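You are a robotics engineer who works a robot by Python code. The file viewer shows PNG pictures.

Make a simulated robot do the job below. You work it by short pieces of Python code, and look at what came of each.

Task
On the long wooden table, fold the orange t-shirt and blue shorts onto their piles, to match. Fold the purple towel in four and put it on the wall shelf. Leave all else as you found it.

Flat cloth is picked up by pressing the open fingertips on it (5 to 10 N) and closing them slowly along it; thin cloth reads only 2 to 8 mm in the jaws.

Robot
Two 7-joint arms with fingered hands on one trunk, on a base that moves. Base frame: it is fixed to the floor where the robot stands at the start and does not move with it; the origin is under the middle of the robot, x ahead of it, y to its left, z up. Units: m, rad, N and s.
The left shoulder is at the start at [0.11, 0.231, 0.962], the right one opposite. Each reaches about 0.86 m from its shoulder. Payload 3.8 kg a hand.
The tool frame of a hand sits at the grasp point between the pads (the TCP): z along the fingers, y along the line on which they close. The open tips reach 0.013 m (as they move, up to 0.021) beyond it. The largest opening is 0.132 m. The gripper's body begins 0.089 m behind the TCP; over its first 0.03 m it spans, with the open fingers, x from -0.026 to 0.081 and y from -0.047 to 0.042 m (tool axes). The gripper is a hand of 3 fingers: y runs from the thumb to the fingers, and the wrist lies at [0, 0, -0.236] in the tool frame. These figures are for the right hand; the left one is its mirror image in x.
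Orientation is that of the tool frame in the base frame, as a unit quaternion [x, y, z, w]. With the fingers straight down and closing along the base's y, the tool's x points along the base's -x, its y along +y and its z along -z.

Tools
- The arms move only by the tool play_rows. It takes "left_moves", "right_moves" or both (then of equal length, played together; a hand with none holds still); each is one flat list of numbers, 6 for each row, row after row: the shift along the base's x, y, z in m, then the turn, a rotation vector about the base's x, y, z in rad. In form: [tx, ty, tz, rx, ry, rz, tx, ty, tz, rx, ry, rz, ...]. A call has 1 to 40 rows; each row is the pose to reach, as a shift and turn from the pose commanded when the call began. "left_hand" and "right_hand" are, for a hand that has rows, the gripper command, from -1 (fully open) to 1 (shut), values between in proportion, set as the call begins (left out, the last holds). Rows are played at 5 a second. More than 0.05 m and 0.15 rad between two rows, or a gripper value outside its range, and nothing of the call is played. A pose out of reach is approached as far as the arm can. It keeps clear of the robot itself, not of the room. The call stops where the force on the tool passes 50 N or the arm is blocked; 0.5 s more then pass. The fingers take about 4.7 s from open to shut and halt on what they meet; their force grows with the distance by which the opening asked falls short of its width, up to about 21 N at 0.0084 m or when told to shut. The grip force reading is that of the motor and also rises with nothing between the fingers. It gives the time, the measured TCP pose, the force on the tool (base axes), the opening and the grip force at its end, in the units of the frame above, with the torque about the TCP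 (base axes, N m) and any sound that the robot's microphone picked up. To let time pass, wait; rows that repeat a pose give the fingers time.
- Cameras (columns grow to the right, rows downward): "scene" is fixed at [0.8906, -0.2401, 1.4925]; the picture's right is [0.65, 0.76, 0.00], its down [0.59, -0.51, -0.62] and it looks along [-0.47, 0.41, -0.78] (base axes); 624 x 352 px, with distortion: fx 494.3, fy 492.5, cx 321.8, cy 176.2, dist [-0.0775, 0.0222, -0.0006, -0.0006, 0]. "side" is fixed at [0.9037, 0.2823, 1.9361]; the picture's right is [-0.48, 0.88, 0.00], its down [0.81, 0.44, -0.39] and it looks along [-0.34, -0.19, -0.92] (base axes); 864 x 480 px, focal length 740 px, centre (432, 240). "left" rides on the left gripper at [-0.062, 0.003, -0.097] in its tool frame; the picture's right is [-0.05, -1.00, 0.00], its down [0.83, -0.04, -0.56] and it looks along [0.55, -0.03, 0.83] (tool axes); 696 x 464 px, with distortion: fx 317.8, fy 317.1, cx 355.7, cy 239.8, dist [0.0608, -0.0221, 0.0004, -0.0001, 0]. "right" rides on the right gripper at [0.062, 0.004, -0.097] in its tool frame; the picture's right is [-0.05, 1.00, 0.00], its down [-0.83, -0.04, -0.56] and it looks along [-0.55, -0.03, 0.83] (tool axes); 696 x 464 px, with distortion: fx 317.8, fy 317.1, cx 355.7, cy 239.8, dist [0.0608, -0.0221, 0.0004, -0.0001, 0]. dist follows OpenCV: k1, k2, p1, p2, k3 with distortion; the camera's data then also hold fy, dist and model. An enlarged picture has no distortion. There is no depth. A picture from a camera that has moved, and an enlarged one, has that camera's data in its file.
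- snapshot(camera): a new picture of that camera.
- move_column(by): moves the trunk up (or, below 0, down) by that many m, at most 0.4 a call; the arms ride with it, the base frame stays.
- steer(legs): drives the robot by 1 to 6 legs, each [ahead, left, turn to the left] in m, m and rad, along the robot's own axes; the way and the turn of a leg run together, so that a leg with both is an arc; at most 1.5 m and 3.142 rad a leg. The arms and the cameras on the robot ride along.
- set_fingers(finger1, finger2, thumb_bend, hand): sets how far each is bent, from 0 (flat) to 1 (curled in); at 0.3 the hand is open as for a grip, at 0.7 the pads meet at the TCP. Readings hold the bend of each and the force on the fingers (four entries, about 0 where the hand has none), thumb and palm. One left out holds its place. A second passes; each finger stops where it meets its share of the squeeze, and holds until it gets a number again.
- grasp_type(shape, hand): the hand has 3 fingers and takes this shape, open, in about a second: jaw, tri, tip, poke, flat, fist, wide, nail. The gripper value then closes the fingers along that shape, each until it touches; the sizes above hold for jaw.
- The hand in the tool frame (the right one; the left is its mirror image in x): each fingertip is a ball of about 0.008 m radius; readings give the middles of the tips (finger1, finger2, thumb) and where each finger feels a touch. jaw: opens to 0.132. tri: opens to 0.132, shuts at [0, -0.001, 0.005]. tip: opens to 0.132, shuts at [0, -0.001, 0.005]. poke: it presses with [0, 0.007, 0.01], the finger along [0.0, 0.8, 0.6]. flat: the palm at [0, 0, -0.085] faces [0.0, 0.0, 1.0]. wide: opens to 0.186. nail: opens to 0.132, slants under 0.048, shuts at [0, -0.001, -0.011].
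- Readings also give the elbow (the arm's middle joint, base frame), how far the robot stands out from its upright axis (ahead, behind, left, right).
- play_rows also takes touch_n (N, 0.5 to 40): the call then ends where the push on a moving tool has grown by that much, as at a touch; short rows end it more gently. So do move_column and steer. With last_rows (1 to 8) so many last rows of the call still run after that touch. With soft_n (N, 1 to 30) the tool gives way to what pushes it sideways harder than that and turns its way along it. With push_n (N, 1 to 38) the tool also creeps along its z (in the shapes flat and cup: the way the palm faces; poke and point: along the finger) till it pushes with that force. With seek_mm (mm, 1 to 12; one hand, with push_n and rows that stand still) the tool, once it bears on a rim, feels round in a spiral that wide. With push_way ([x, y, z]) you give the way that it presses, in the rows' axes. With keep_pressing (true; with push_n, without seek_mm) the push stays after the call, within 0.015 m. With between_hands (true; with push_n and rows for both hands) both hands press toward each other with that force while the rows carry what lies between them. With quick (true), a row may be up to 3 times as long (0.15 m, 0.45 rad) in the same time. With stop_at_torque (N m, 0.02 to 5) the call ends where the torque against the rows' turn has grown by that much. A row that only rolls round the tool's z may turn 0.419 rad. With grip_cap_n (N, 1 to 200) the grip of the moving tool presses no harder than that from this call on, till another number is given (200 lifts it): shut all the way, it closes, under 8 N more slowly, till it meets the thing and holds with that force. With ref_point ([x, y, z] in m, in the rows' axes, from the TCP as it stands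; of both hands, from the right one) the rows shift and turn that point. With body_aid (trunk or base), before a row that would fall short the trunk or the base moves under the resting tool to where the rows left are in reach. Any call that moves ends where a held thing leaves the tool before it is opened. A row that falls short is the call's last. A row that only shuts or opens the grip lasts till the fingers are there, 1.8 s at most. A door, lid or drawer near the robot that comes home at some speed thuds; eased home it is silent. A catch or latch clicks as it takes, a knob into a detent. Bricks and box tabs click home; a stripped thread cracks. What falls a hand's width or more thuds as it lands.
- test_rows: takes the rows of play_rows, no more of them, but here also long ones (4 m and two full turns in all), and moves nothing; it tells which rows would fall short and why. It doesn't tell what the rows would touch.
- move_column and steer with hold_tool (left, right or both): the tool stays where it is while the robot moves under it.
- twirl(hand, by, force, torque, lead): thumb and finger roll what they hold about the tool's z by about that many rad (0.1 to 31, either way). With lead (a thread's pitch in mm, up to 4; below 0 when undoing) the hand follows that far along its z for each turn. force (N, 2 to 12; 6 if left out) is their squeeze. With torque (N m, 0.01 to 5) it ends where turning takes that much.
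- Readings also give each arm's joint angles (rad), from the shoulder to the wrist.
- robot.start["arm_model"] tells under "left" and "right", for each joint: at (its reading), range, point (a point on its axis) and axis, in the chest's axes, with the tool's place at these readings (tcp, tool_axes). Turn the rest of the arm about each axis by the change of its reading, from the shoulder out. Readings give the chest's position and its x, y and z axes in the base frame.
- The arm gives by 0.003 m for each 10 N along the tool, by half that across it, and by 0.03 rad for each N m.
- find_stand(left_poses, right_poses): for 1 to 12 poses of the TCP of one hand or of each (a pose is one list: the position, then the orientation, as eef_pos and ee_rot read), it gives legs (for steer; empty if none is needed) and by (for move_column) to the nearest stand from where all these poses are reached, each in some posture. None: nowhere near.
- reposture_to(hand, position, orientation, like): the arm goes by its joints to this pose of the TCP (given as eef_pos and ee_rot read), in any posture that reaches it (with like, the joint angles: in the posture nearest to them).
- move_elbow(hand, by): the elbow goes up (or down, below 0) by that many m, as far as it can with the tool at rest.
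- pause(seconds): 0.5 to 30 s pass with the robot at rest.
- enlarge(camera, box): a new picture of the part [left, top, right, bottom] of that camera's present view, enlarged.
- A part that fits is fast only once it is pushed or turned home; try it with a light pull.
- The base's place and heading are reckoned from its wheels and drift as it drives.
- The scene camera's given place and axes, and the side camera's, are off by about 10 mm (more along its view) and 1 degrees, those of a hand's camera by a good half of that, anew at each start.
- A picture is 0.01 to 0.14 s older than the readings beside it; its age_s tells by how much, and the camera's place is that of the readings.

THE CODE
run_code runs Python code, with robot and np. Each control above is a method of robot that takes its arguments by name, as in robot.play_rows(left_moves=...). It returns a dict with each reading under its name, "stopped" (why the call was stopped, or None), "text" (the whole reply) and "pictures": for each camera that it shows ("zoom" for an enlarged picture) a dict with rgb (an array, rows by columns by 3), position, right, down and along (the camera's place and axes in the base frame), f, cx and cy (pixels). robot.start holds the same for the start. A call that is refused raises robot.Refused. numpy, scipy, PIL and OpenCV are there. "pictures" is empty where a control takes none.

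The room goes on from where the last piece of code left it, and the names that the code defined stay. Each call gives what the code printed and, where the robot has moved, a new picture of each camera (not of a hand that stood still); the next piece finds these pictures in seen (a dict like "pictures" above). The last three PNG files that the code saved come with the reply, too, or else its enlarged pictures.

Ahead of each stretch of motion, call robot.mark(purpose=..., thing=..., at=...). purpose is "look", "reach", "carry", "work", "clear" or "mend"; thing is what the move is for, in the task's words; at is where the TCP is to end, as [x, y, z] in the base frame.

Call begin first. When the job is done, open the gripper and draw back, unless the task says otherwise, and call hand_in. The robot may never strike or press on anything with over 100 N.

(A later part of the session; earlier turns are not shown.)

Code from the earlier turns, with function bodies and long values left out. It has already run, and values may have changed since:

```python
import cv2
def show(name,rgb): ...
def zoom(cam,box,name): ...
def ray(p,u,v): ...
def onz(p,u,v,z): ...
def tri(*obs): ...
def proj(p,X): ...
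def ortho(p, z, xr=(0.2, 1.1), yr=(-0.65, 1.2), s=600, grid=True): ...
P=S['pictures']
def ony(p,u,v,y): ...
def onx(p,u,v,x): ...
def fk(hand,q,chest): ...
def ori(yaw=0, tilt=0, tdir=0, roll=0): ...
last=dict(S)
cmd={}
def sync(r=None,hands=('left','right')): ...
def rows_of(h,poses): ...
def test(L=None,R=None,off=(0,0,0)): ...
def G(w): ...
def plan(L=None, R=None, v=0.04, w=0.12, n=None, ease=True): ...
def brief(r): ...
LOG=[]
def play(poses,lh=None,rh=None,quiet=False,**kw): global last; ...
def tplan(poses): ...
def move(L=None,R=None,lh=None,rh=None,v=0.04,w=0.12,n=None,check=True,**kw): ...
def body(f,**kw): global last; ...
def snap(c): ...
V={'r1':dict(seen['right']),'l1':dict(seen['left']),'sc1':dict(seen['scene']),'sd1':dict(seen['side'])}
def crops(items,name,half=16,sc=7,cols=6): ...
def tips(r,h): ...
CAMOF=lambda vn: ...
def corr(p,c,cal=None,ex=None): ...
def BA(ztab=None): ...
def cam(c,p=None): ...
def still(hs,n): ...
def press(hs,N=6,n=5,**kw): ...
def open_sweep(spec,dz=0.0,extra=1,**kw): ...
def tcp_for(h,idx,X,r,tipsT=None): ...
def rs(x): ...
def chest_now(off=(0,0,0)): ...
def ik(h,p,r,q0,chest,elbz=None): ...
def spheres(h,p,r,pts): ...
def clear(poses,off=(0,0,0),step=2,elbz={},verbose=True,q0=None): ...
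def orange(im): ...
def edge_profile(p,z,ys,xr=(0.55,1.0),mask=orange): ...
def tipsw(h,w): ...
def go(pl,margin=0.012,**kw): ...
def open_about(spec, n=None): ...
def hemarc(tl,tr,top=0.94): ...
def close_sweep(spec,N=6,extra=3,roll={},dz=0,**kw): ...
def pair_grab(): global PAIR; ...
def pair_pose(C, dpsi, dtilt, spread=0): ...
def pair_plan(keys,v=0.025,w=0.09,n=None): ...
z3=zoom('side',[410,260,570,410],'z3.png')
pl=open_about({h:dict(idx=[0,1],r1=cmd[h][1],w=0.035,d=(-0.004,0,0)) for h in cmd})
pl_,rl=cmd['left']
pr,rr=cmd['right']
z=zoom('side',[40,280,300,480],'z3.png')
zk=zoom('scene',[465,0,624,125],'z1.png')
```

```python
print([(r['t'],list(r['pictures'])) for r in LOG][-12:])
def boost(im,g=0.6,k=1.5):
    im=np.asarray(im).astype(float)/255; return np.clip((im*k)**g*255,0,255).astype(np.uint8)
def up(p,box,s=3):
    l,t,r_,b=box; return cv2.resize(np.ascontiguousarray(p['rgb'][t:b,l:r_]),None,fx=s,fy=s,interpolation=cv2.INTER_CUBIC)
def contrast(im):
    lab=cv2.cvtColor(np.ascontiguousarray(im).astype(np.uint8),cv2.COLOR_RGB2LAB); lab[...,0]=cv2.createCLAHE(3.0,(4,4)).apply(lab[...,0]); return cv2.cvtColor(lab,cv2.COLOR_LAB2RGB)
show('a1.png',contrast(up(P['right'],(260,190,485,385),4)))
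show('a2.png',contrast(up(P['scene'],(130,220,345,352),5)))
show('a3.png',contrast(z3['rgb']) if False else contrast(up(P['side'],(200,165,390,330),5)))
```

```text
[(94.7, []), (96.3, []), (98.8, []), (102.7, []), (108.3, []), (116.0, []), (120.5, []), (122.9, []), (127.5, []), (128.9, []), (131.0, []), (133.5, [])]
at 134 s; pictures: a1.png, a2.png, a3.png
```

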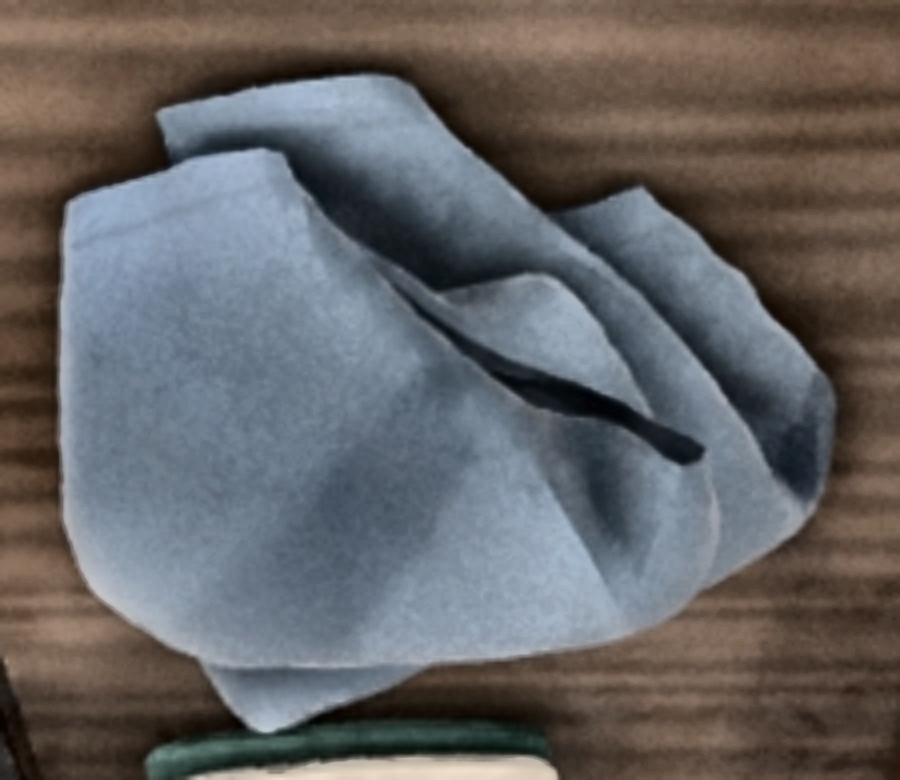

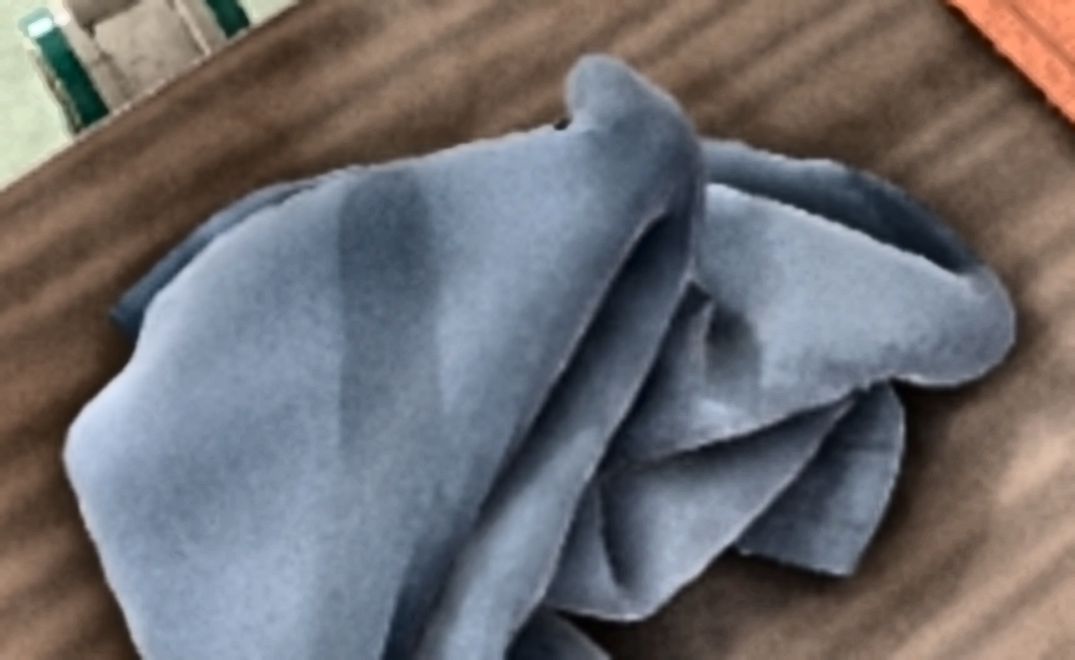

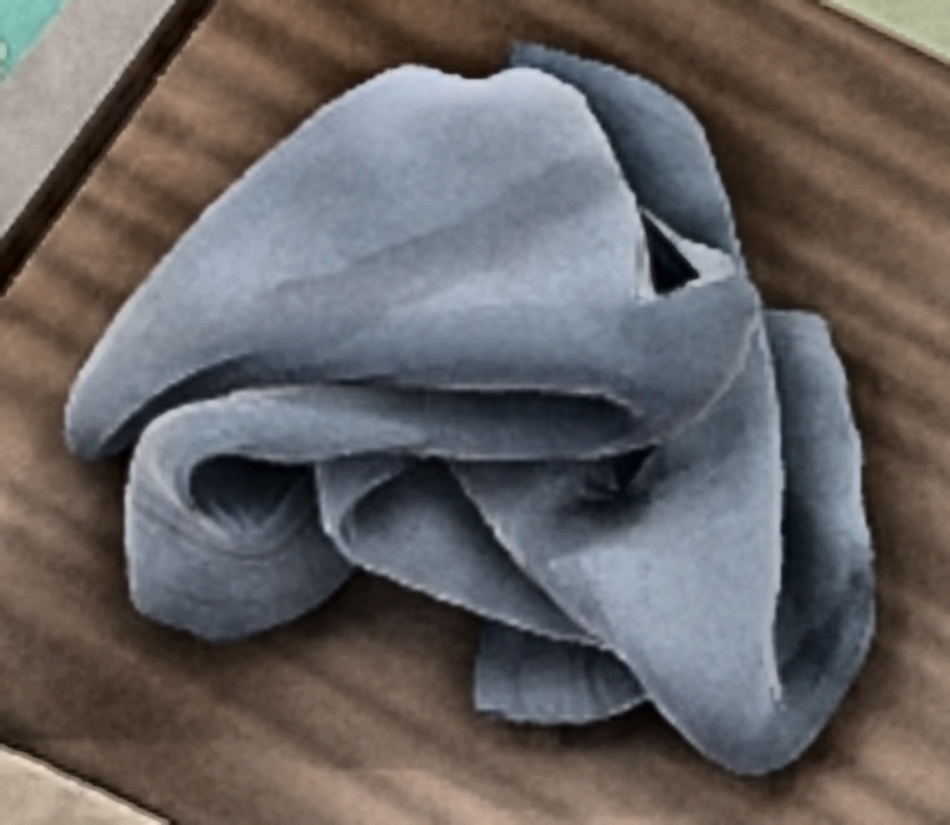

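```python
za=robot.enlarge(camera='side',box=[280,265,380,325])['pictures']['zoom']; show('a1.png',contrast(za['rgb']))
zb=robot.enlarge(camera='left',box=[0,30,200,464])['pictures']['zoom']; show('a2.png',contrast(boost(zb['rgb'])))
zc_=robot.enlarge(camera='side',box=[200,230,300,300])['pictures']['zoom']; show('a3.png',contrast(zc_['rgb']))
```

```text
at 134 s; pictures: a1.png, a2.png, a3.png
```

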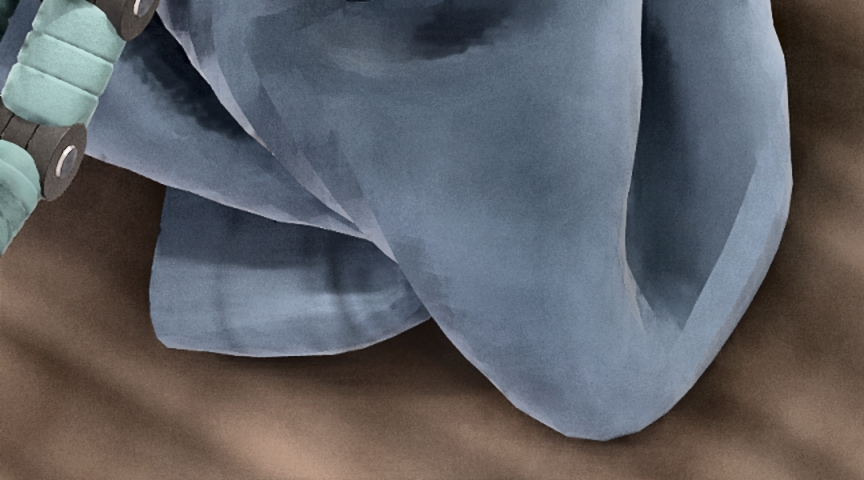

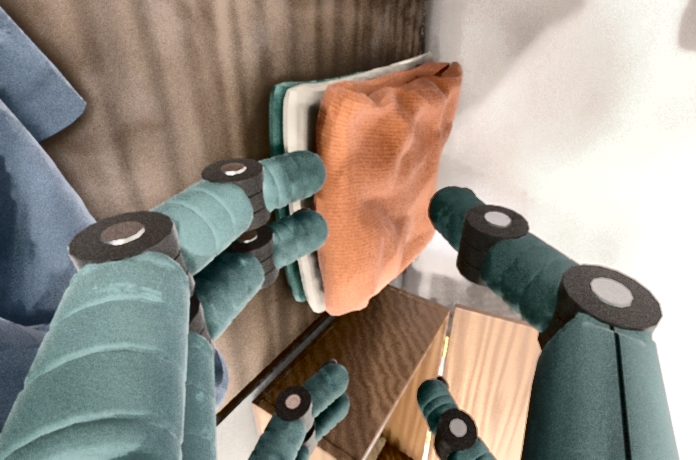

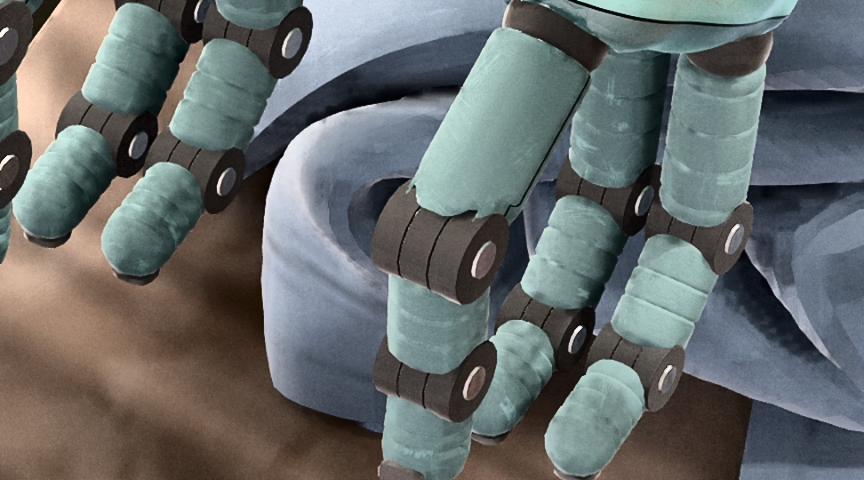

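```python
cs0=cam('side',P['side']); cc0=cam('scene',P['scene'])
print('W1',tri((cs0,295.5,307),(cc0,300,335)),onz(cs0,295.5,307,0.79))
print('W2',onz(cs0,227,287,0.79),onz(cs0,227,287,0.81),tri((cs0,227,287),(cam('right',P['right']),326,373)))
robot.mark(purpose='reach',thing='blue shorts',at=[0.655,-0.05,0.93])
pl=plan(L=[((0.69,-0.07,0.935),ori(65,30,0)),((0.66,-0.045,0.93),ori(28))],R=[((0.70,-0.225,0.94),ori(110,30,0)),((0.68,-0.215,0.93),ori(135))],v=0.03)
r=go(pl,lh=G(0.04),rh=G(0.04))
```

```text
W1 (array([ 0.6825, -0.0907,  0.7929]), [0.0007, 0.0007]) [ 0.68120991 -0.09181873  0.79      ]
W2 [ 0.7055988  -0.21026966  0.79      ] [ 0.70903688 -0.20170894  0.81      ] (array([ 0.7136, -0.1962,  0.8351]), [0.0049, 0.0049])
{('arms',): (np.float64(0.031), 0, 'hand', 'hand')}
t 137.1 stopped: None
  left pos [0.6599, -0.0448, 0.9305] F [0.0, -0.1, -0.2] w 0.0396 ff 0.1 [0.0, 0.1, 0.1, 0.0, 0.0, 0.0] q [2.196, 0.86, -1.635, 1.803, -1.278, 1.321, 0.262] elb [0.5669, 0.232, 1.2321]
  right pos [0.6799, -0.2154, 0.9301] F [0.1, -0.1, -0.2] w 0.04 ff 0.1 [0.1, 0.0, 0.1, 0.1, 0.1, 0.1] q [1.881, 1.023, -1.278, 1.827, 1.695, -1.569, -2.705] elb [0.551, -0.4851, 1.1638]
at 137 s; pictures: scene, right, left, side
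```

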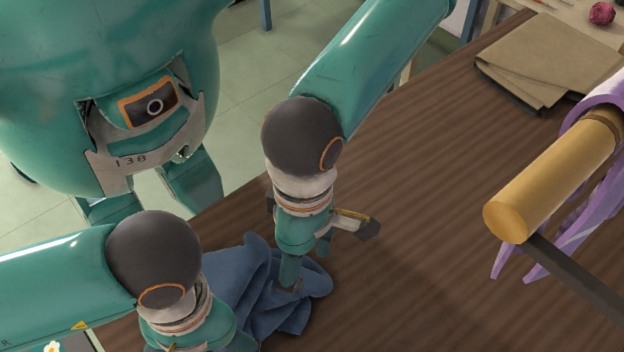

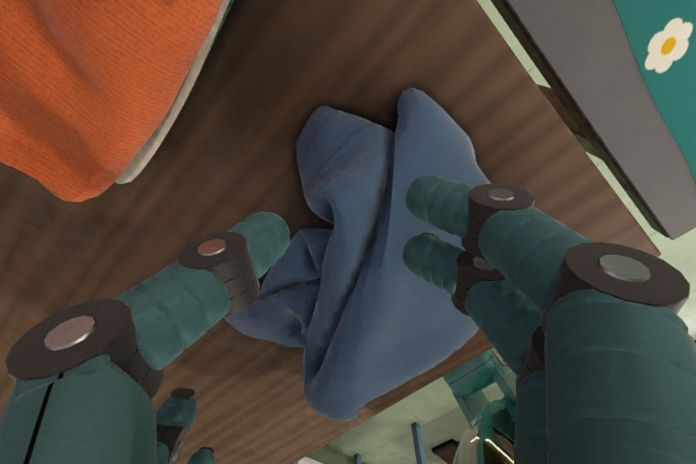

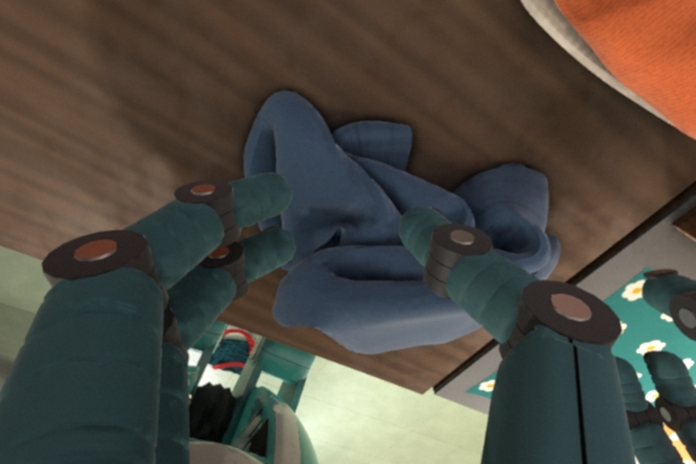

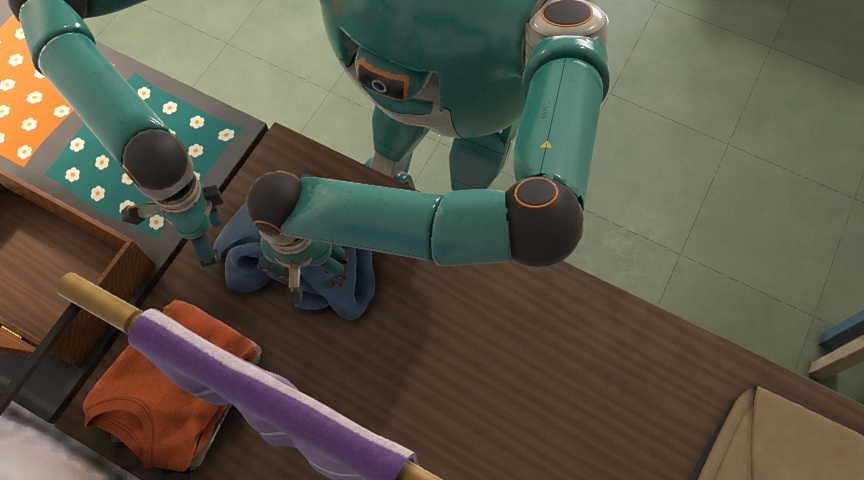

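```python
V.update(r5=dict(seen['right']),l5=dict(seen['left']),sd5=dict(seen['side']))
zl=robot.enlarge(camera='left',box=[320,100,570,290])['pictures']['zoom']; show('a1.png',contrast(boost(zl['rgb'],0.8,1.6)))
zr=robot.enlarge(camera='right',box=[270,85,450,265])['pictures']['zoom']; show('a2.png',contrast(boost(zr['rgb'],0.8,1.6)))
zs=robot.enlarge(camera='side',box=[205,225,325,320])['pictures']['zoom']; show('a3.png',contrast(boost(zs['rgb'],0.8,1.4)))
```

```text
at 137 s; pictures: a1.png, a2.png, a3.png
```

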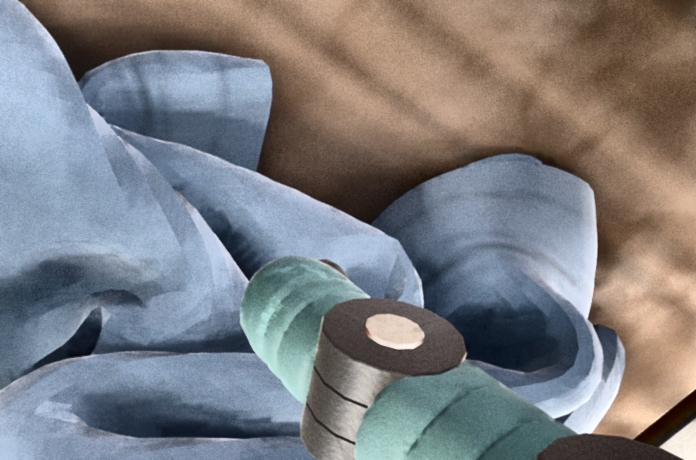

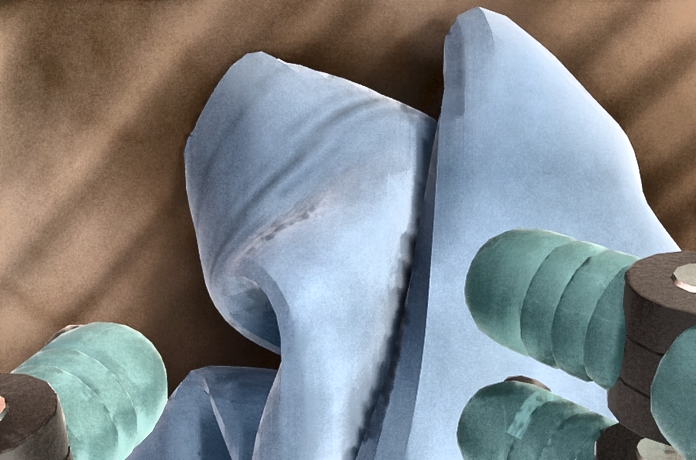

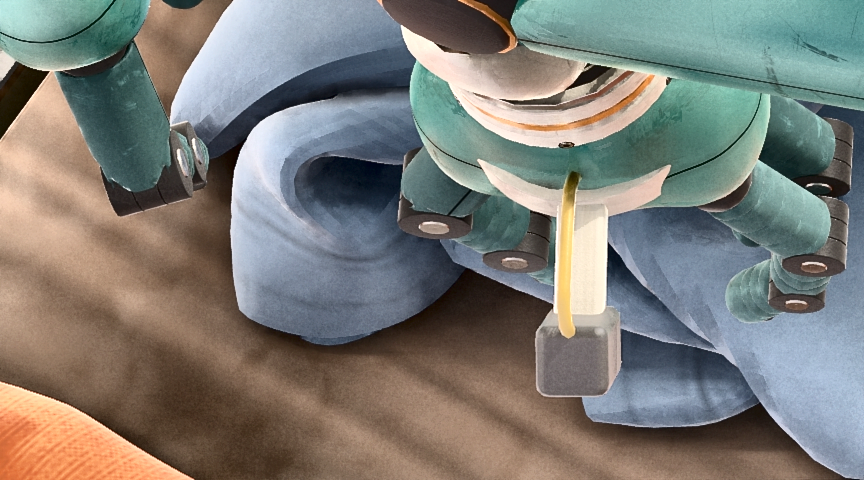

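```python
L_,R_,S_=cam('left',zl),cam('right',zr),cam('side',zs)
for nm,l,r_,s in (('W2',(592,185),(258,53),(240,312)),('kink',(525,155),(186,150),(325,343)),('dbl',(592,285),(400,103),(233,200))):
    print(nm,tri((L_,*l),(S_,*s)),tri((R_,*r_),(S_,*s)))
print('W2 edge in',onz(S_,460,270,0.787).round(3),onz(L_,375,222,0.787).round(3))
for nm,l,s in (('W1',(265,60),(585,420)),('dbl',(135,53),(700,423))):
    print(nm,tri((L_,*l),(S_,*s)),onz(L_,*l,0.79).round(3),onz(S_,*s,0.79).round(3))
print('W1 edge in',onz(L_,259,170,0.787).round(3))
print('cover edge',tri((L_,115,127),(S_,722,352)))
```

```text
W2 (array([ 0.7045, -0.2198,  0.7636]), [0.0041, 0.0041]) (array([ 0.7046, -0.2137,  0.7827]), [0.0006, 0.0006])
kink (array([ 0.7008, -0.1862,  0.7691]), [0.0039, 0.0039]) (array([ 0.7026, -0.1805,  0.7891]), [0.0018, 0.0018])
dbl (array([ 0.6763, -0.2387,  0.7793]), [0.0046, 0.0046]) (array([ 0.6723, -0.2325,  0.7964]), [0.0027, 0.0027])
W2 edge in [ 0.658 -0.156  0.787] [ 0.661 -0.145  0.787]
W1 (array([ 0.7032, -0.0508,  0.9066]), [0.0032, 0.0032]) [ 0.686 -0.079  0.79 ] [ 0.683 -0.091  0.79 ]
dbl (array([ 0.683 , -0.0347,  0.8678]), [0.0007, 0.0007]) [ 0.668 -0.044  0.79 ] [ 0.666 -0.058  0.79 ]
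W1 edge in [ 0.656 -0.099  0.787]
cover edge (array([ 0.6609, -0.0423,  0.8564]), [0.0039, 0.0039])
at 137 s; pictures: none, as the robot has not moved
```

```python
robot.mark(purpose='reach',thing='blue shorts',at=[0.678,-0.06,0.845])
r=go(plan(L=[((0.678,-0.060,0.845),ori(27))],R=[((0.692,-0.199,0.855),ori(115))],v=0.02),lh=G(0.032),rh=G(0.032))
zl=robot.enlarge(camera='left',box=[220,80,500,300])['pictures']['zoom']; show('a1.png',contrast(boost(zl['rgb'],0.8,1.6)))
zr=robot.enlarge(camera='right',box=[230,90,510,310])['pictures']['zoom']; show('a2.png',contrast(boost(zr['rgb'],0.8,1.6)))
print(tips(last,'left'),tips(last,'right'))
```

```text
{('arms',): (np.float64(0.046), 5, 'hand', 'hand')}
t 138.7 stopped: None
  left pos [0.6782, -0.0604, 0.8449] F [0.3, 0.0, -0.2] w 0.0324 ff 0.1 [0.1, 0.0, 0.0, 0.0, 0.0, 0.0] q [2.063, 0.733, -1.712, 1.688, -1.398, 1.203, 0.239] elb [0.5859, 0.2041, 1.185]
  right pos [0.6923, -0.1991, 0.8549] F [0.3, -0.2, 0.0] w 0.0313 ff 0.0 [0.0, 0.0, 0.0, 0.0, 0.0, 0.1] q [1.772, 0.922, -1.344, 1.754, 1.564, -1.463, -2.361] elb [0.5629, -0.4659, 1.124]
[[ 0.67814323 -0.03336876  0.84000521]
 [ 0.65608496 -0.04492352  0.83958082]
 [ 0.69033646 -0.08270917  0.84150183]] [[ 0.67547349 -0.22057501  0.84940525]
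 [ 0.66562239 -0.19769697  0.85004647]
 [ 0.71468893 -0.18891618  0.8506732 ]]
at 139 s; pictures: scene, right, left, side, a1.png, a2.png
```

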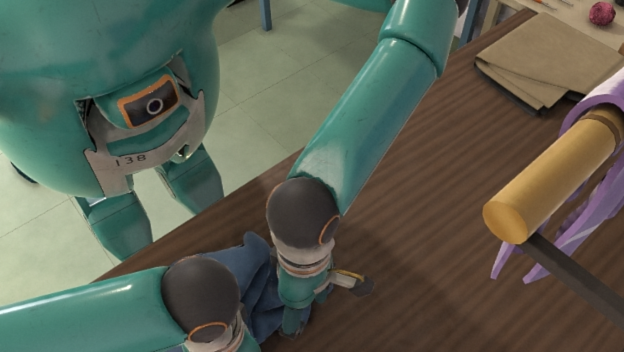

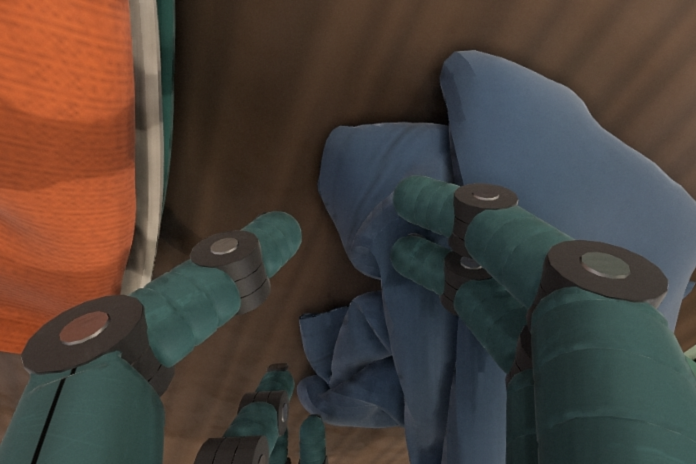

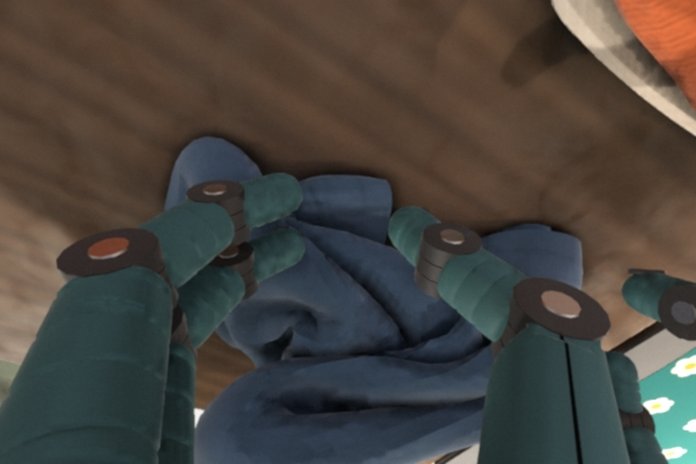

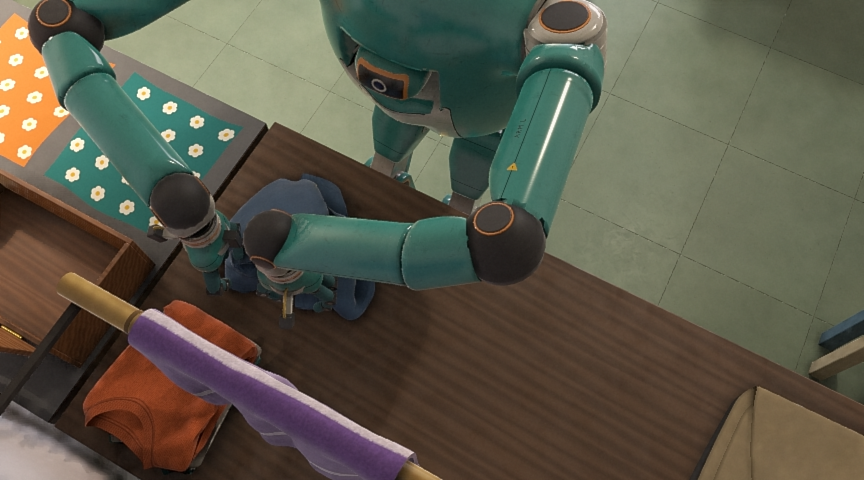

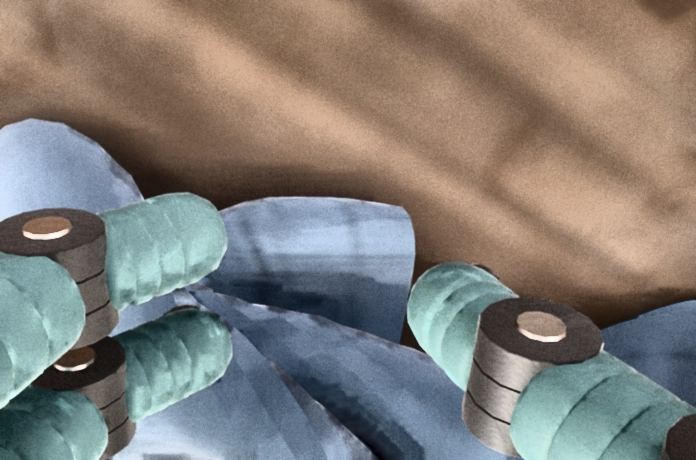

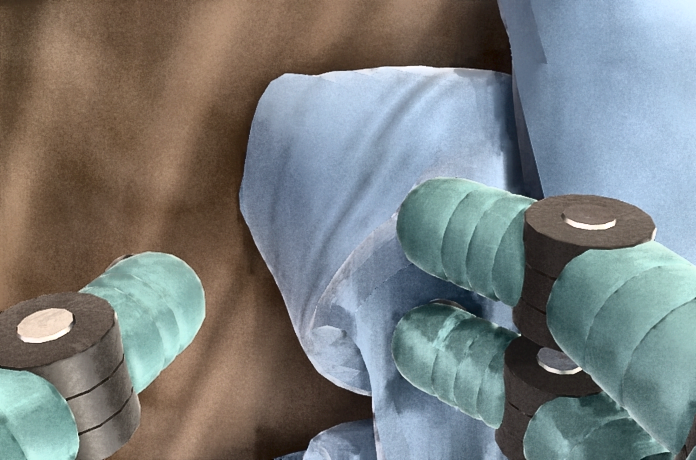

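```python
L2,R2=cam('left',zl),cam('right',zr)
print('W1',tri((L_,265,60),(L2,405,207)),onz(L2,405,207,0.787).round(3))
print('dbl',tri((L_,135,53),(L2,272,198)),onz(L2,272,198,0.79).round(3))
print('cover a',tri((L_,112,125),(L2,205,290)))
for z in (0.80,0.81,0.82): print(z,[onz(L2,*uv,z).round(3).tolist() for uv in((205,290),(300,312),(405,342))],[onz(L_,*uv,z).round(3).tolist() for uv in((112,125),(190,148),(260,170))])
print('edge in',onz(L2,405,342,0.786).round(3))
print('W2',tri((R_,258,53),(R2,281,74)),tri((R_,186,150),(R2,240,200)),tri((R_,400,103),(R2,440,70)))
print([onz(R2,*uv,0.787).round(3).tolist() for uv in((281,74),(240,200),(305,345))])
print(tri((R_,215,280),(R2,312,335)))
cr=cam('right',snap('right')); print('W1 by right',tri((cr,300,316),(cam('side',P['side']),295.5,307)))
```

```text
W1 (array([ 0.6859, -0.0795,  0.788 ]), [0.0004, 0.0004]) [ 0.686 -0.079  0.787]
dbl (array([ 0.6629, -0.049 ,  0.7666]), [0.0019, 0.0019]) [ 0.672 -0.048  0.79 ]
cover a (array([ 0.6516, -0.0445,  0.8108]), [0.0018, 0.0018])
0.8 [[0.646, -0.044, 0.8], [0.652, -0.068, 0.8], [0.657, -0.096, 0.8]] [[0.648, -0.048, 0.8], [0.654, -0.072, 0.8], [0.659, -0.095, 0.8]]
0.81 [[0.652, -0.043, 0.81], [0.657, -0.065, 0.81], [0.663, -0.092, 0.81]] [[0.651, -0.046, 0.81], [0.657, -0.07, 0.81], [0.662, -0.092, 0.81]]
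0.82 [[0.658, -0.042, 0.82], [0.663, -0.063, 0.82], [0.668, -0.088, 0.82]] [[0.654, -0.045, 0.82], [0.659, -0.067, 0.82], [0.664, -0.088, 0.82]]
edge in [ 0.65  -0.103  0.786]
W2 (array([ 0.7043, -0.2087,  0.7556]), [0.0009, 0.0009]) (array([ 0.7035, -0.1728,  0.7658]), [0.0007, 0.0007]) (array([ 0.6467, -0.2172,  0.6894]), [0.0012, 0.0012])
[[0.706, -0.217, 0.787], [0.705, -0.183, 0.787], [0.672, -0.145, 0.787]]
(array([ 0.6759, -0.1603,  0.8032]), [0.0001, 0.0001])
W1 by right (array([ 0.6845, -0.0899,  0.7955]), [0.0022, 0.0022])
at 139 s; pictures: none, as the robot has not moved
```

```python
robot.mark(purpose='reach',thing='blue shorts',at=[0.667,-0.068,0.797])
r=go(plan(L=[((0.684,-0.064,0.815),ori(16,roll=-2)),((0.682,-0.064,0.804),ori(14,roll=-2)),((0.6675,-0.068,0.803),ori(14,roll=-2))],
          R=[((0.692,-0.201,0.825),ori(111,roll=-3)),((0.691,-0.202,0.812),ori(110,roll=-3)),((0.6865,-0.2035,0.805),ori(110,roll=-3))],v=0.01),lh=G(0.028),rh=G(0.03),quiet=True)
r=press(('left','right'),6,6)
zl=robot.enlarge(camera='left',box=[220,110,500,330])['pictures']['zoom']; show('a1.png',boost(zl['rgb'],0.8,1.6))
zr=robot.enlarge(camera='right',box=[230,110,510,330])['pictures']['zoom']; show('a2.png',boost(zr['rgb'],0.8,1.6))
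```

```text
{('arms',): (np.float64(0.038), 7, 'hand', 'hand')}
t 142.2 stopped: None
  left pos [0.6673, -0.0678, 0.7956] F [0.4, -0.2, 3.6] w 0.0299 ff 0.8 [0.1, 0.0, 0.1, 0.0, 0.1, 0.0] q [1.991, 0.649, -1.744, 1.651, -1.477, 1.176, 0.068] elb [0.5929, 0.185, 1.1539]
  right pos [0.6874, -0.2038, 0.8062] F [1.2, -1.0, 4.9] w 0.0295 ff 0.0 [0.0, 0.0, 0.0, 0.0, 0.0, 0.1] q [1.71, 0.878, -1.396, 1.691, 1.538, -1.419, -2.309] elb [0.5649, -0.4599, 1.1002]
at 142 s; pictures: scene, right, left, side, a1.png, a2.png
```

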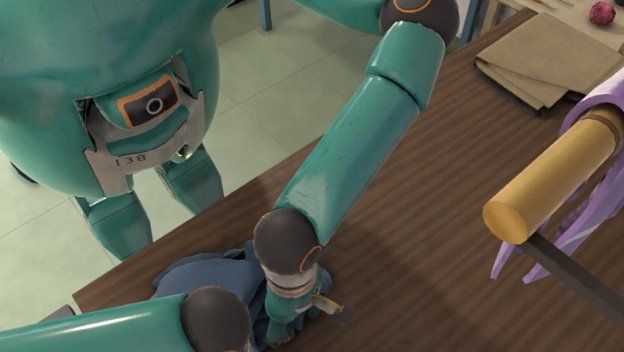

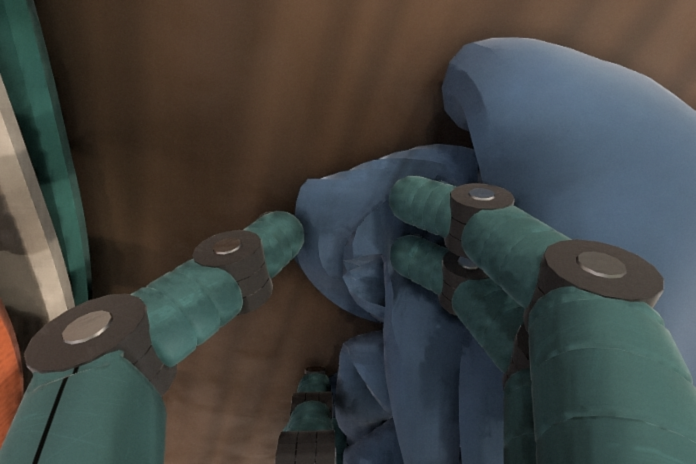

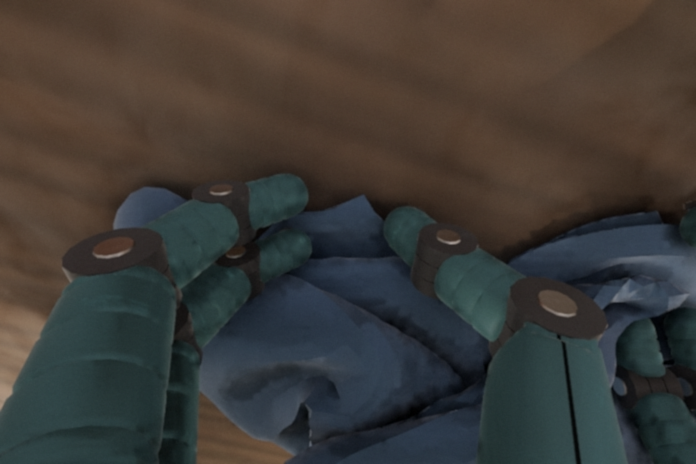

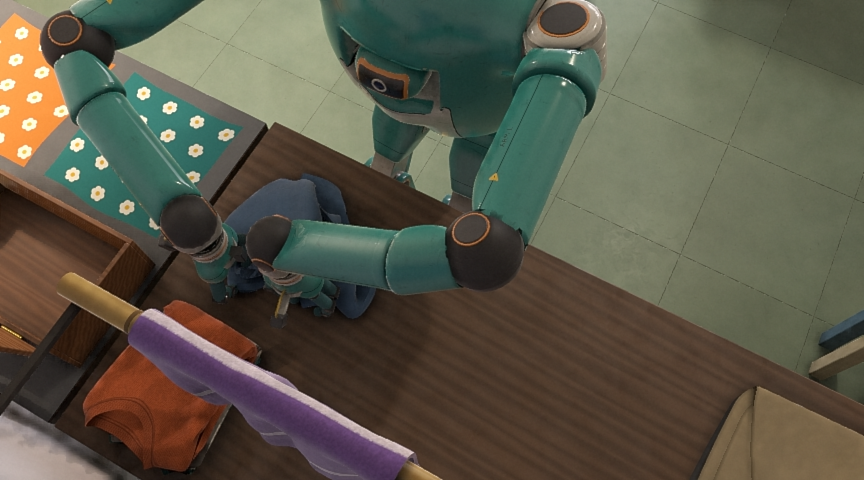

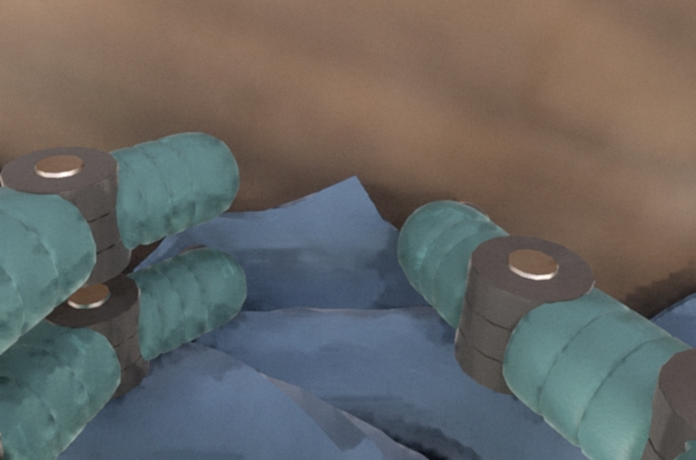

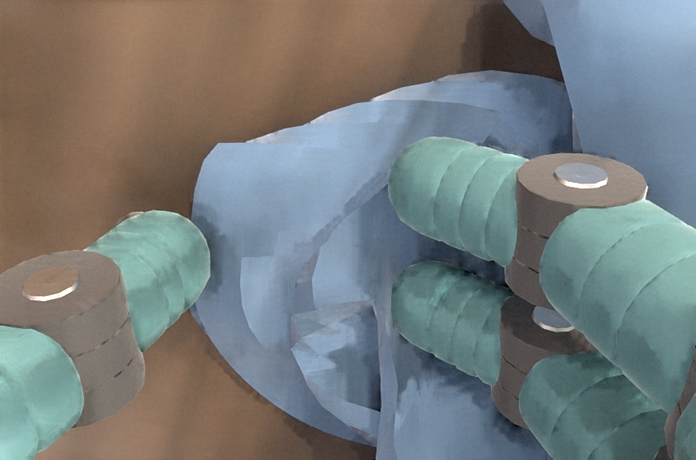

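```python
robot.mark(purpose='mend',thing='blue shorts',at=[0.697,-0.204,0.80])
pr,rr=cmd['right']; o=ori(111,roll=-4)
r=go(plan(R=[(pr+[0.002,0,0.026],rr),((0.709,-0.199,0.826),o),((0.708,-0.2,0.806),o),((0.698,-0.204,0.804),o)],v=0.011),rh=G(0.022),quiet=True)
r=press(('right',),6,5)
zr=robot.enlarge(camera='right',box=[230,110,510,330])['pictures']['zoom']; show('a2.png',boost(zr['rgb'],0.8,1.6))
```

```text
{}
t 145.3 stopped: None
  left pos [0.6674, -0.0671, 0.7958] F [0.1, 0.4, 1.8] w 0.0241 ff 0.3 [0.0, 0.0, 0.1, 0.0, 0.0, 0.0] q [1.991, 0.653, -1.744, 1.655, -1.477, 1.176, 0.068] elb [0.593, 0.186, 1.1539]
  right pos [0.6893, -0.2037, 0.8162] F [-0.2, -0.2, 0.4] w 0.023 ff 0.0 [0.0, 0.0, 0.1, 0.0, 0.0, 0.0] q [1.721, 0.883, -1.381, 1.695, 1.548, -1.438, -2.311] elb [0.5649, -0.4612, 1.104]
at 145 s; pictures: scene, right, left, side, a2.png
```

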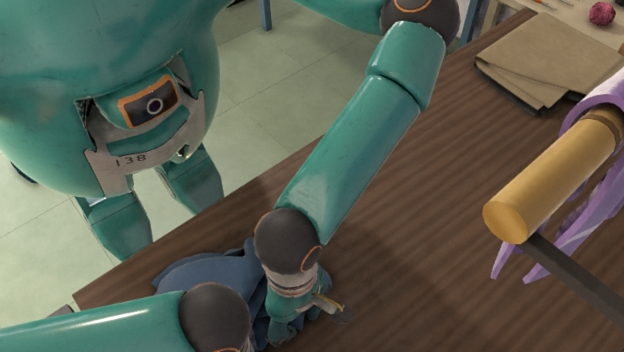

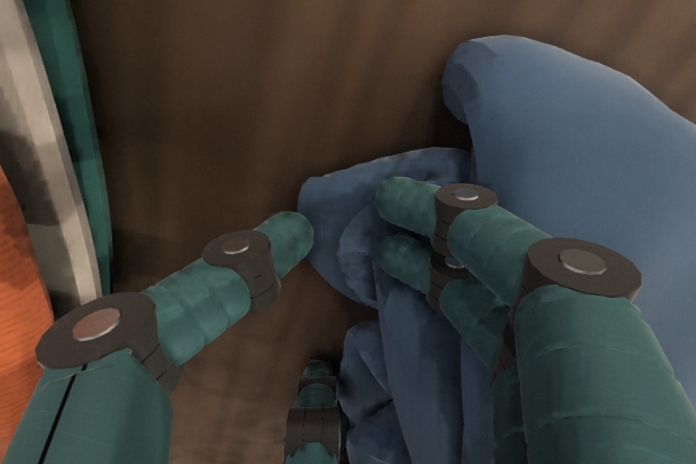

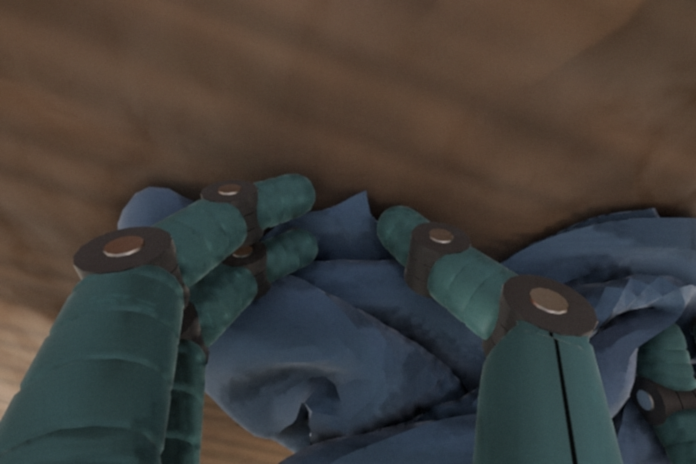

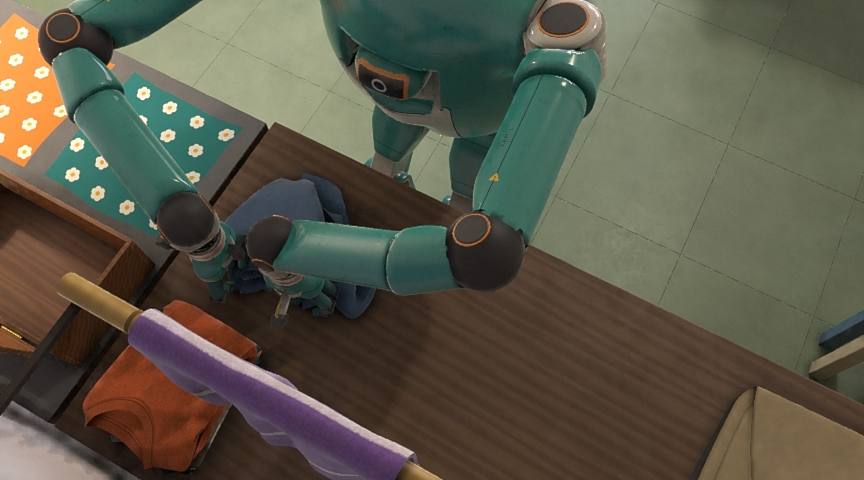

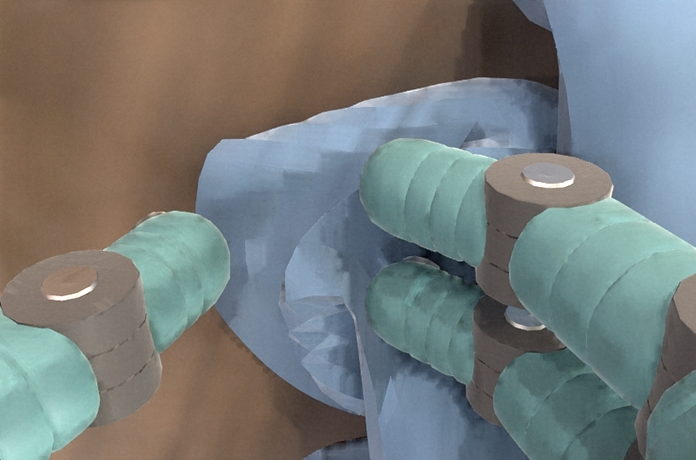

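```python
print(LOG[-2]['stopped']); print(LOG[-2]['text'][:1500])
_play=play
def play(poses,lh=None,rh=None,quiet=False,**kw):
    r=_play(poses,lh,rh,quiet=quiet,**kw)
    if r['stopped'] and 'touch_n' not in kw: raise RuntimeError('stopped: '+str(r['stopped']))
    return r
```

```text
stopped in row 4 (right hand): the held thing left the tool; the commanded pose is now the measured one
t: 143.8
left_eef_pos: [0.6674, -0.0672, 0.7957]
left_ee_rot: [-0.124, 0.992, 0.019, -0.003]
left_ft_force: [0.0, 0.5, 1.8]
left_ft_torque: [0.04, 0.02, -0.02]
left_gripper_width: 0.0234
left_finger_force: 0.9
left_shape: jaw
left_bend: [0.63, 0.64, 0.63]
left_finger forces: [0.1, 0.0, 0.0, 0.0, 0.0, 0.0]
left_fingertips: [[-0.0115, 0.0189, 0.0047], [0.0115, 0.0189, 0.0058], [0.0004, -0.0197, 0.0042]]
left_joint angles: [1.991, 0.653, -1.744, 1.655, -1.477, 1.178, 0.068]
left_elbow: [0.593, 0.186, 1.1539]
right_eef_pos: [0.6895, -0.2036, 0.8294]
right_ee_rot: [0.819, -0.573, -0.016, 0.022]
right_ft_force: [0.3, 0.2, -0.4]
right_ft_torque: [-0.03, 0.05, -0.01]
right_gripper_width: 0.0223
right_finger_force: 0.1
right_shape: jaw
right_bend: [0.64, 0.63, 0.63]
right_finger forces: [0.1, 0.0, 0.0, 0.0, 0.1, 0.0]
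right_fingertips: [[0.0117, 0.0179, 0.0053], [-0.0113, 0.0189, 0.0059], [-0.0001, -0.0198, 0.004]]
right_joint angles: [1.742, 0.894, -1.372, 1.702, 1.569, -1.456, -2.309]
right_elbow: [0.5653, -0.4611, 1.1109]
right joints allow a turn about the tool's z of: [5.236, -0.698]
trunk travel left (down, up): [-0.415, 0.067]
robot x, y, heading: [0.1977, -0.0928, 0.002]
stands out: [0.56, 0.28, 0.34, 0.43]
chest position: [0.2259, -0.0907, 1.1171]
chest axes: [[0.9292, -0.0038, -0.3696], [0.0041, 1.0, 0.0], [0.3696, -0.0015, 0.9292]]
stops so far: 1
stopped in row 4 (right hand): the held thing left the tool; the commanded pose is now the measured one
at 145 s; pictures: none, as the robot has not moved
```

```python
robot.mark(purpose='reach',thing='blue shorts',at=[0.699,-0.204,0.80])
o=ori(111,roll=-4)
r=go(plan(R=[((0.696,-0.202,0.824),o),((0.711,-0.199,0.82),o),((0.711,-0.2,0.805),o),((0.700,-0.204,0.803),o)],v=0.01))
r=press(('right',),6,5)
zr=robot.enlarge(camera='right',box=[230,110,510,330])['pictures']['zoom']; show('a2.png',boost(zr['rgb'],0.8,1.6))
```

```text
{}
t 147.2 stopped: None
  left pos [0.6673, -0.0671, 0.7957] F [0.2, 0.5, 2.0] w 0.0241 ff 0.4 [0.0, 0.0, 0.0, 0.0, 0.0, 0.1] q [1.991, 0.653, -1.744, 1.655, -1.477, 1.176, 0.068] elb [0.593, 0.186, 1.1539]
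  right pos [0.701, -0.2034, 0.8043] F [1.7, 0.1, 3.0] w 0.0227 ff 0.0 [0.0, 0.1, 0.0, 0.0, 0.1, 0.0] q [1.703, 0.848, -1.379, 1.614, 1.546, -1.44, -2.375] elb [0.5679, -0.452, 1.095]
t 148.5 stopped: None
  left pos [0.6672, -0.0671, 0.7957] F [0.4, 0.5, 2.0] w 0.0241 ff 0.8 [0.0, 0.0, 0.0, 0.1, 0.0, 0.0] q [1.991, 0.653, -1.744, 1.655, -1.477, 1.176, 0.068] elb [0.593, 0.186, 1.1539]
  right pos [0.7009, -0.2034, 0.8034] F [2.1, -0.5, 5.3] w 0.0227 ff 0.0 [0.0, 0.1, 0.1, 0.0, 0.0, 0.1] q [1.702, 0.846, -1.379, 1.611, 1.546, -1.44, -2.377] elb [0.568, -0.452, 1.094]
at 149 s; pictures: scene, right, side, a2.png
```

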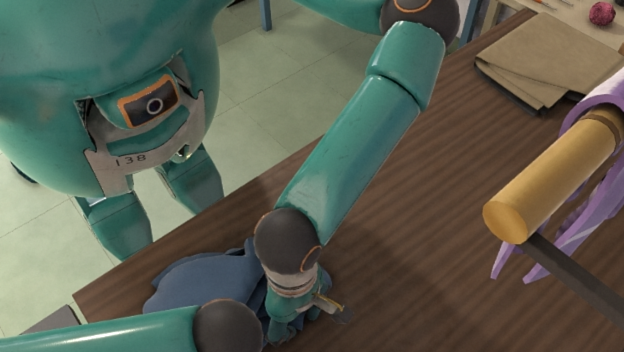

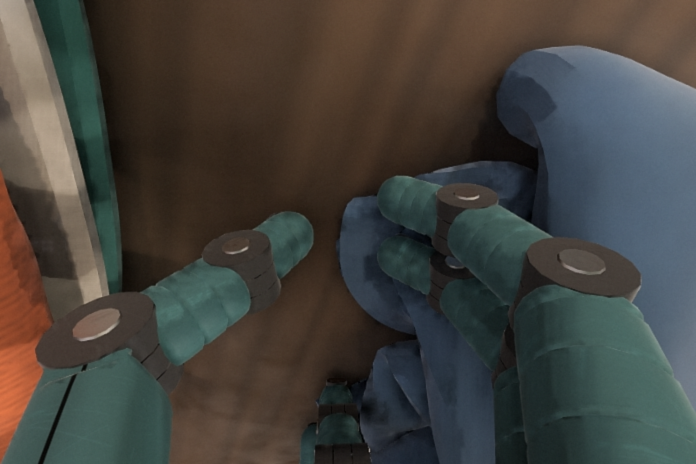

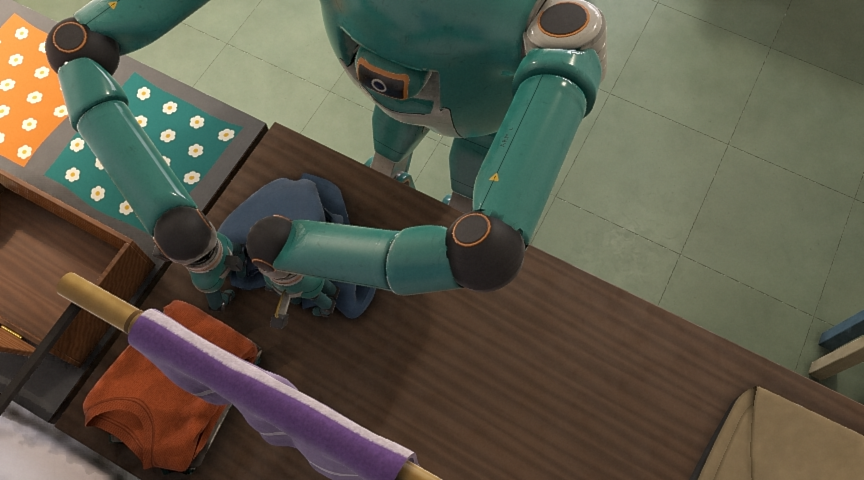

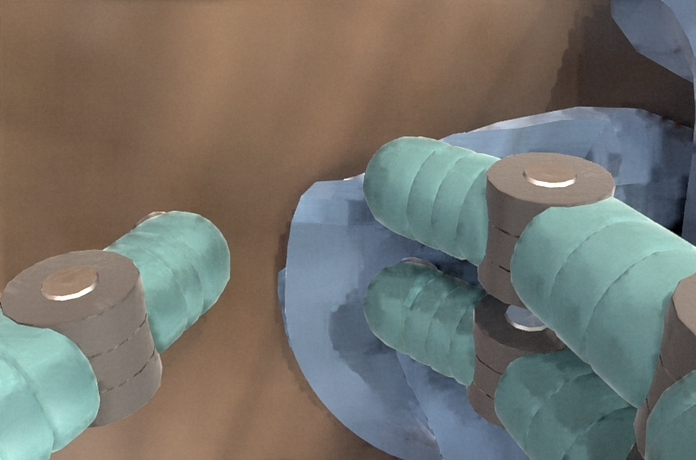

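```python
pr,rr=cmd['right']; o=ori(111,roll=-9); y=o.apply([0,1,0]); y[2]=0
r=go(plan(R=[(pr+[0,0,0.008],rr),(pr+y*0.012+[0,0.002,0.008],o),(pr+y*0.013+[0,0.002,0.001],o)],v=0.007))
r=press(('left','right'),7,5)
zr=robot.enlarge(camera='right',box=[230,110,510,330])['pictures']['zoom']; show('a2.png',boost(zr['rgb'],0.8,1.6))
robot.mark(purpose='work',thing='blue shorts',at=[0.68,-0.206,0.80])
r=close_sweep({'left':(0.024,0.6),'right':(0.024,0.6)},N=7,extra=4,grip_cap_n=20)
zl=robot.enlarge(camera='left',box=[220,110,500,330])['pictures']['zoom']; show('a1.png',boost(zl['rgb'],0.8,1.6))
zr=robot.enlarge(camera='right',box=[230,110,510,330])['pictures']['zoom']; show('a3.png',boost(zr['rgb'],0.8,1.6))
```

```text
{}
t 150.0 stopped: None
  left pos [0.6673, -0.0672, 0.7958] F [0.1, 0.3, 1.9] w 0.0241 ff 0.5 [0.0, 0.0, 0.0, 0.0, 0.0, 0.0] q [1.991, 0.653, -1.744, 1.655, -1.477, 1.176, 0.07] elb [0.593, 0.186, 1.1539]
  right pos [0.6883, -0.2069, 0.8029] F [0.9, -0.7, 3.0] w 0.0227 ff 0.2 [0.1, 0.0, 0.1, 0.0, 0.0, 0.1] q [1.707, 0.822, -1.386, 1.581, 1.592, -1.503, -2.389] elb [0.571, -0.4448, 1.0929]
t 151.6 stopped: None
  left pos [0.6671, -0.0668, 0.7945] F [0.1, 0.9, 6.4] w 0.0245 ff 0.4 [0.0, 0.0, 0.0, 0.1, 0.0, 0.0] q [1.988, 0.649, -1.744, 1.651, -1.478, 1.178, 0.066] elb [0.5931, 0.186, 1.153]
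  right pos [0.688, -0.2073, 0.8005] F [1.9, -1.2, 8.7] w 0.0223 ff 0.1 [0.0, 0.0, 0.0, 0.1, 3.6, 0.1] q [1.702, 0.82, -1.386, 1.578, 1.588, -1.501, -2.395] elb [0.5699, -0.4441, 1.091]
  | right_touch: [-, -, [-0.0022, -0.0221, 0.0136]]
t 153.7 stopped: None
  left pos [0.6657, -0.0614, 0.7927] F [-0.3, -0.9, 7.7] w 0.0047 ff 20.2 [0.1, 0.1, 0.0, 0.1, 0.0, 0.0] q [1.983, 0.67, -1.747, 1.674, -1.489, 1.166, 0.072] elb [0.5919, 0.1918, 1.1529]
  right pos [0.6807, -0.2096, 0.8008] F [1.5, -0.1, 5.7] w 0.0 ff 19.8 [0.0, 0.0, 0.0, 0.0, 0.0, 0.1] q [1.696, 0.838, -1.384, 1.616, 1.585, -1.499, -2.375] elb [0.568, -0.4499, 1.092]
at 154 s; pictures: scene, right, left, side, a2.png, a1.png, a3.png
```

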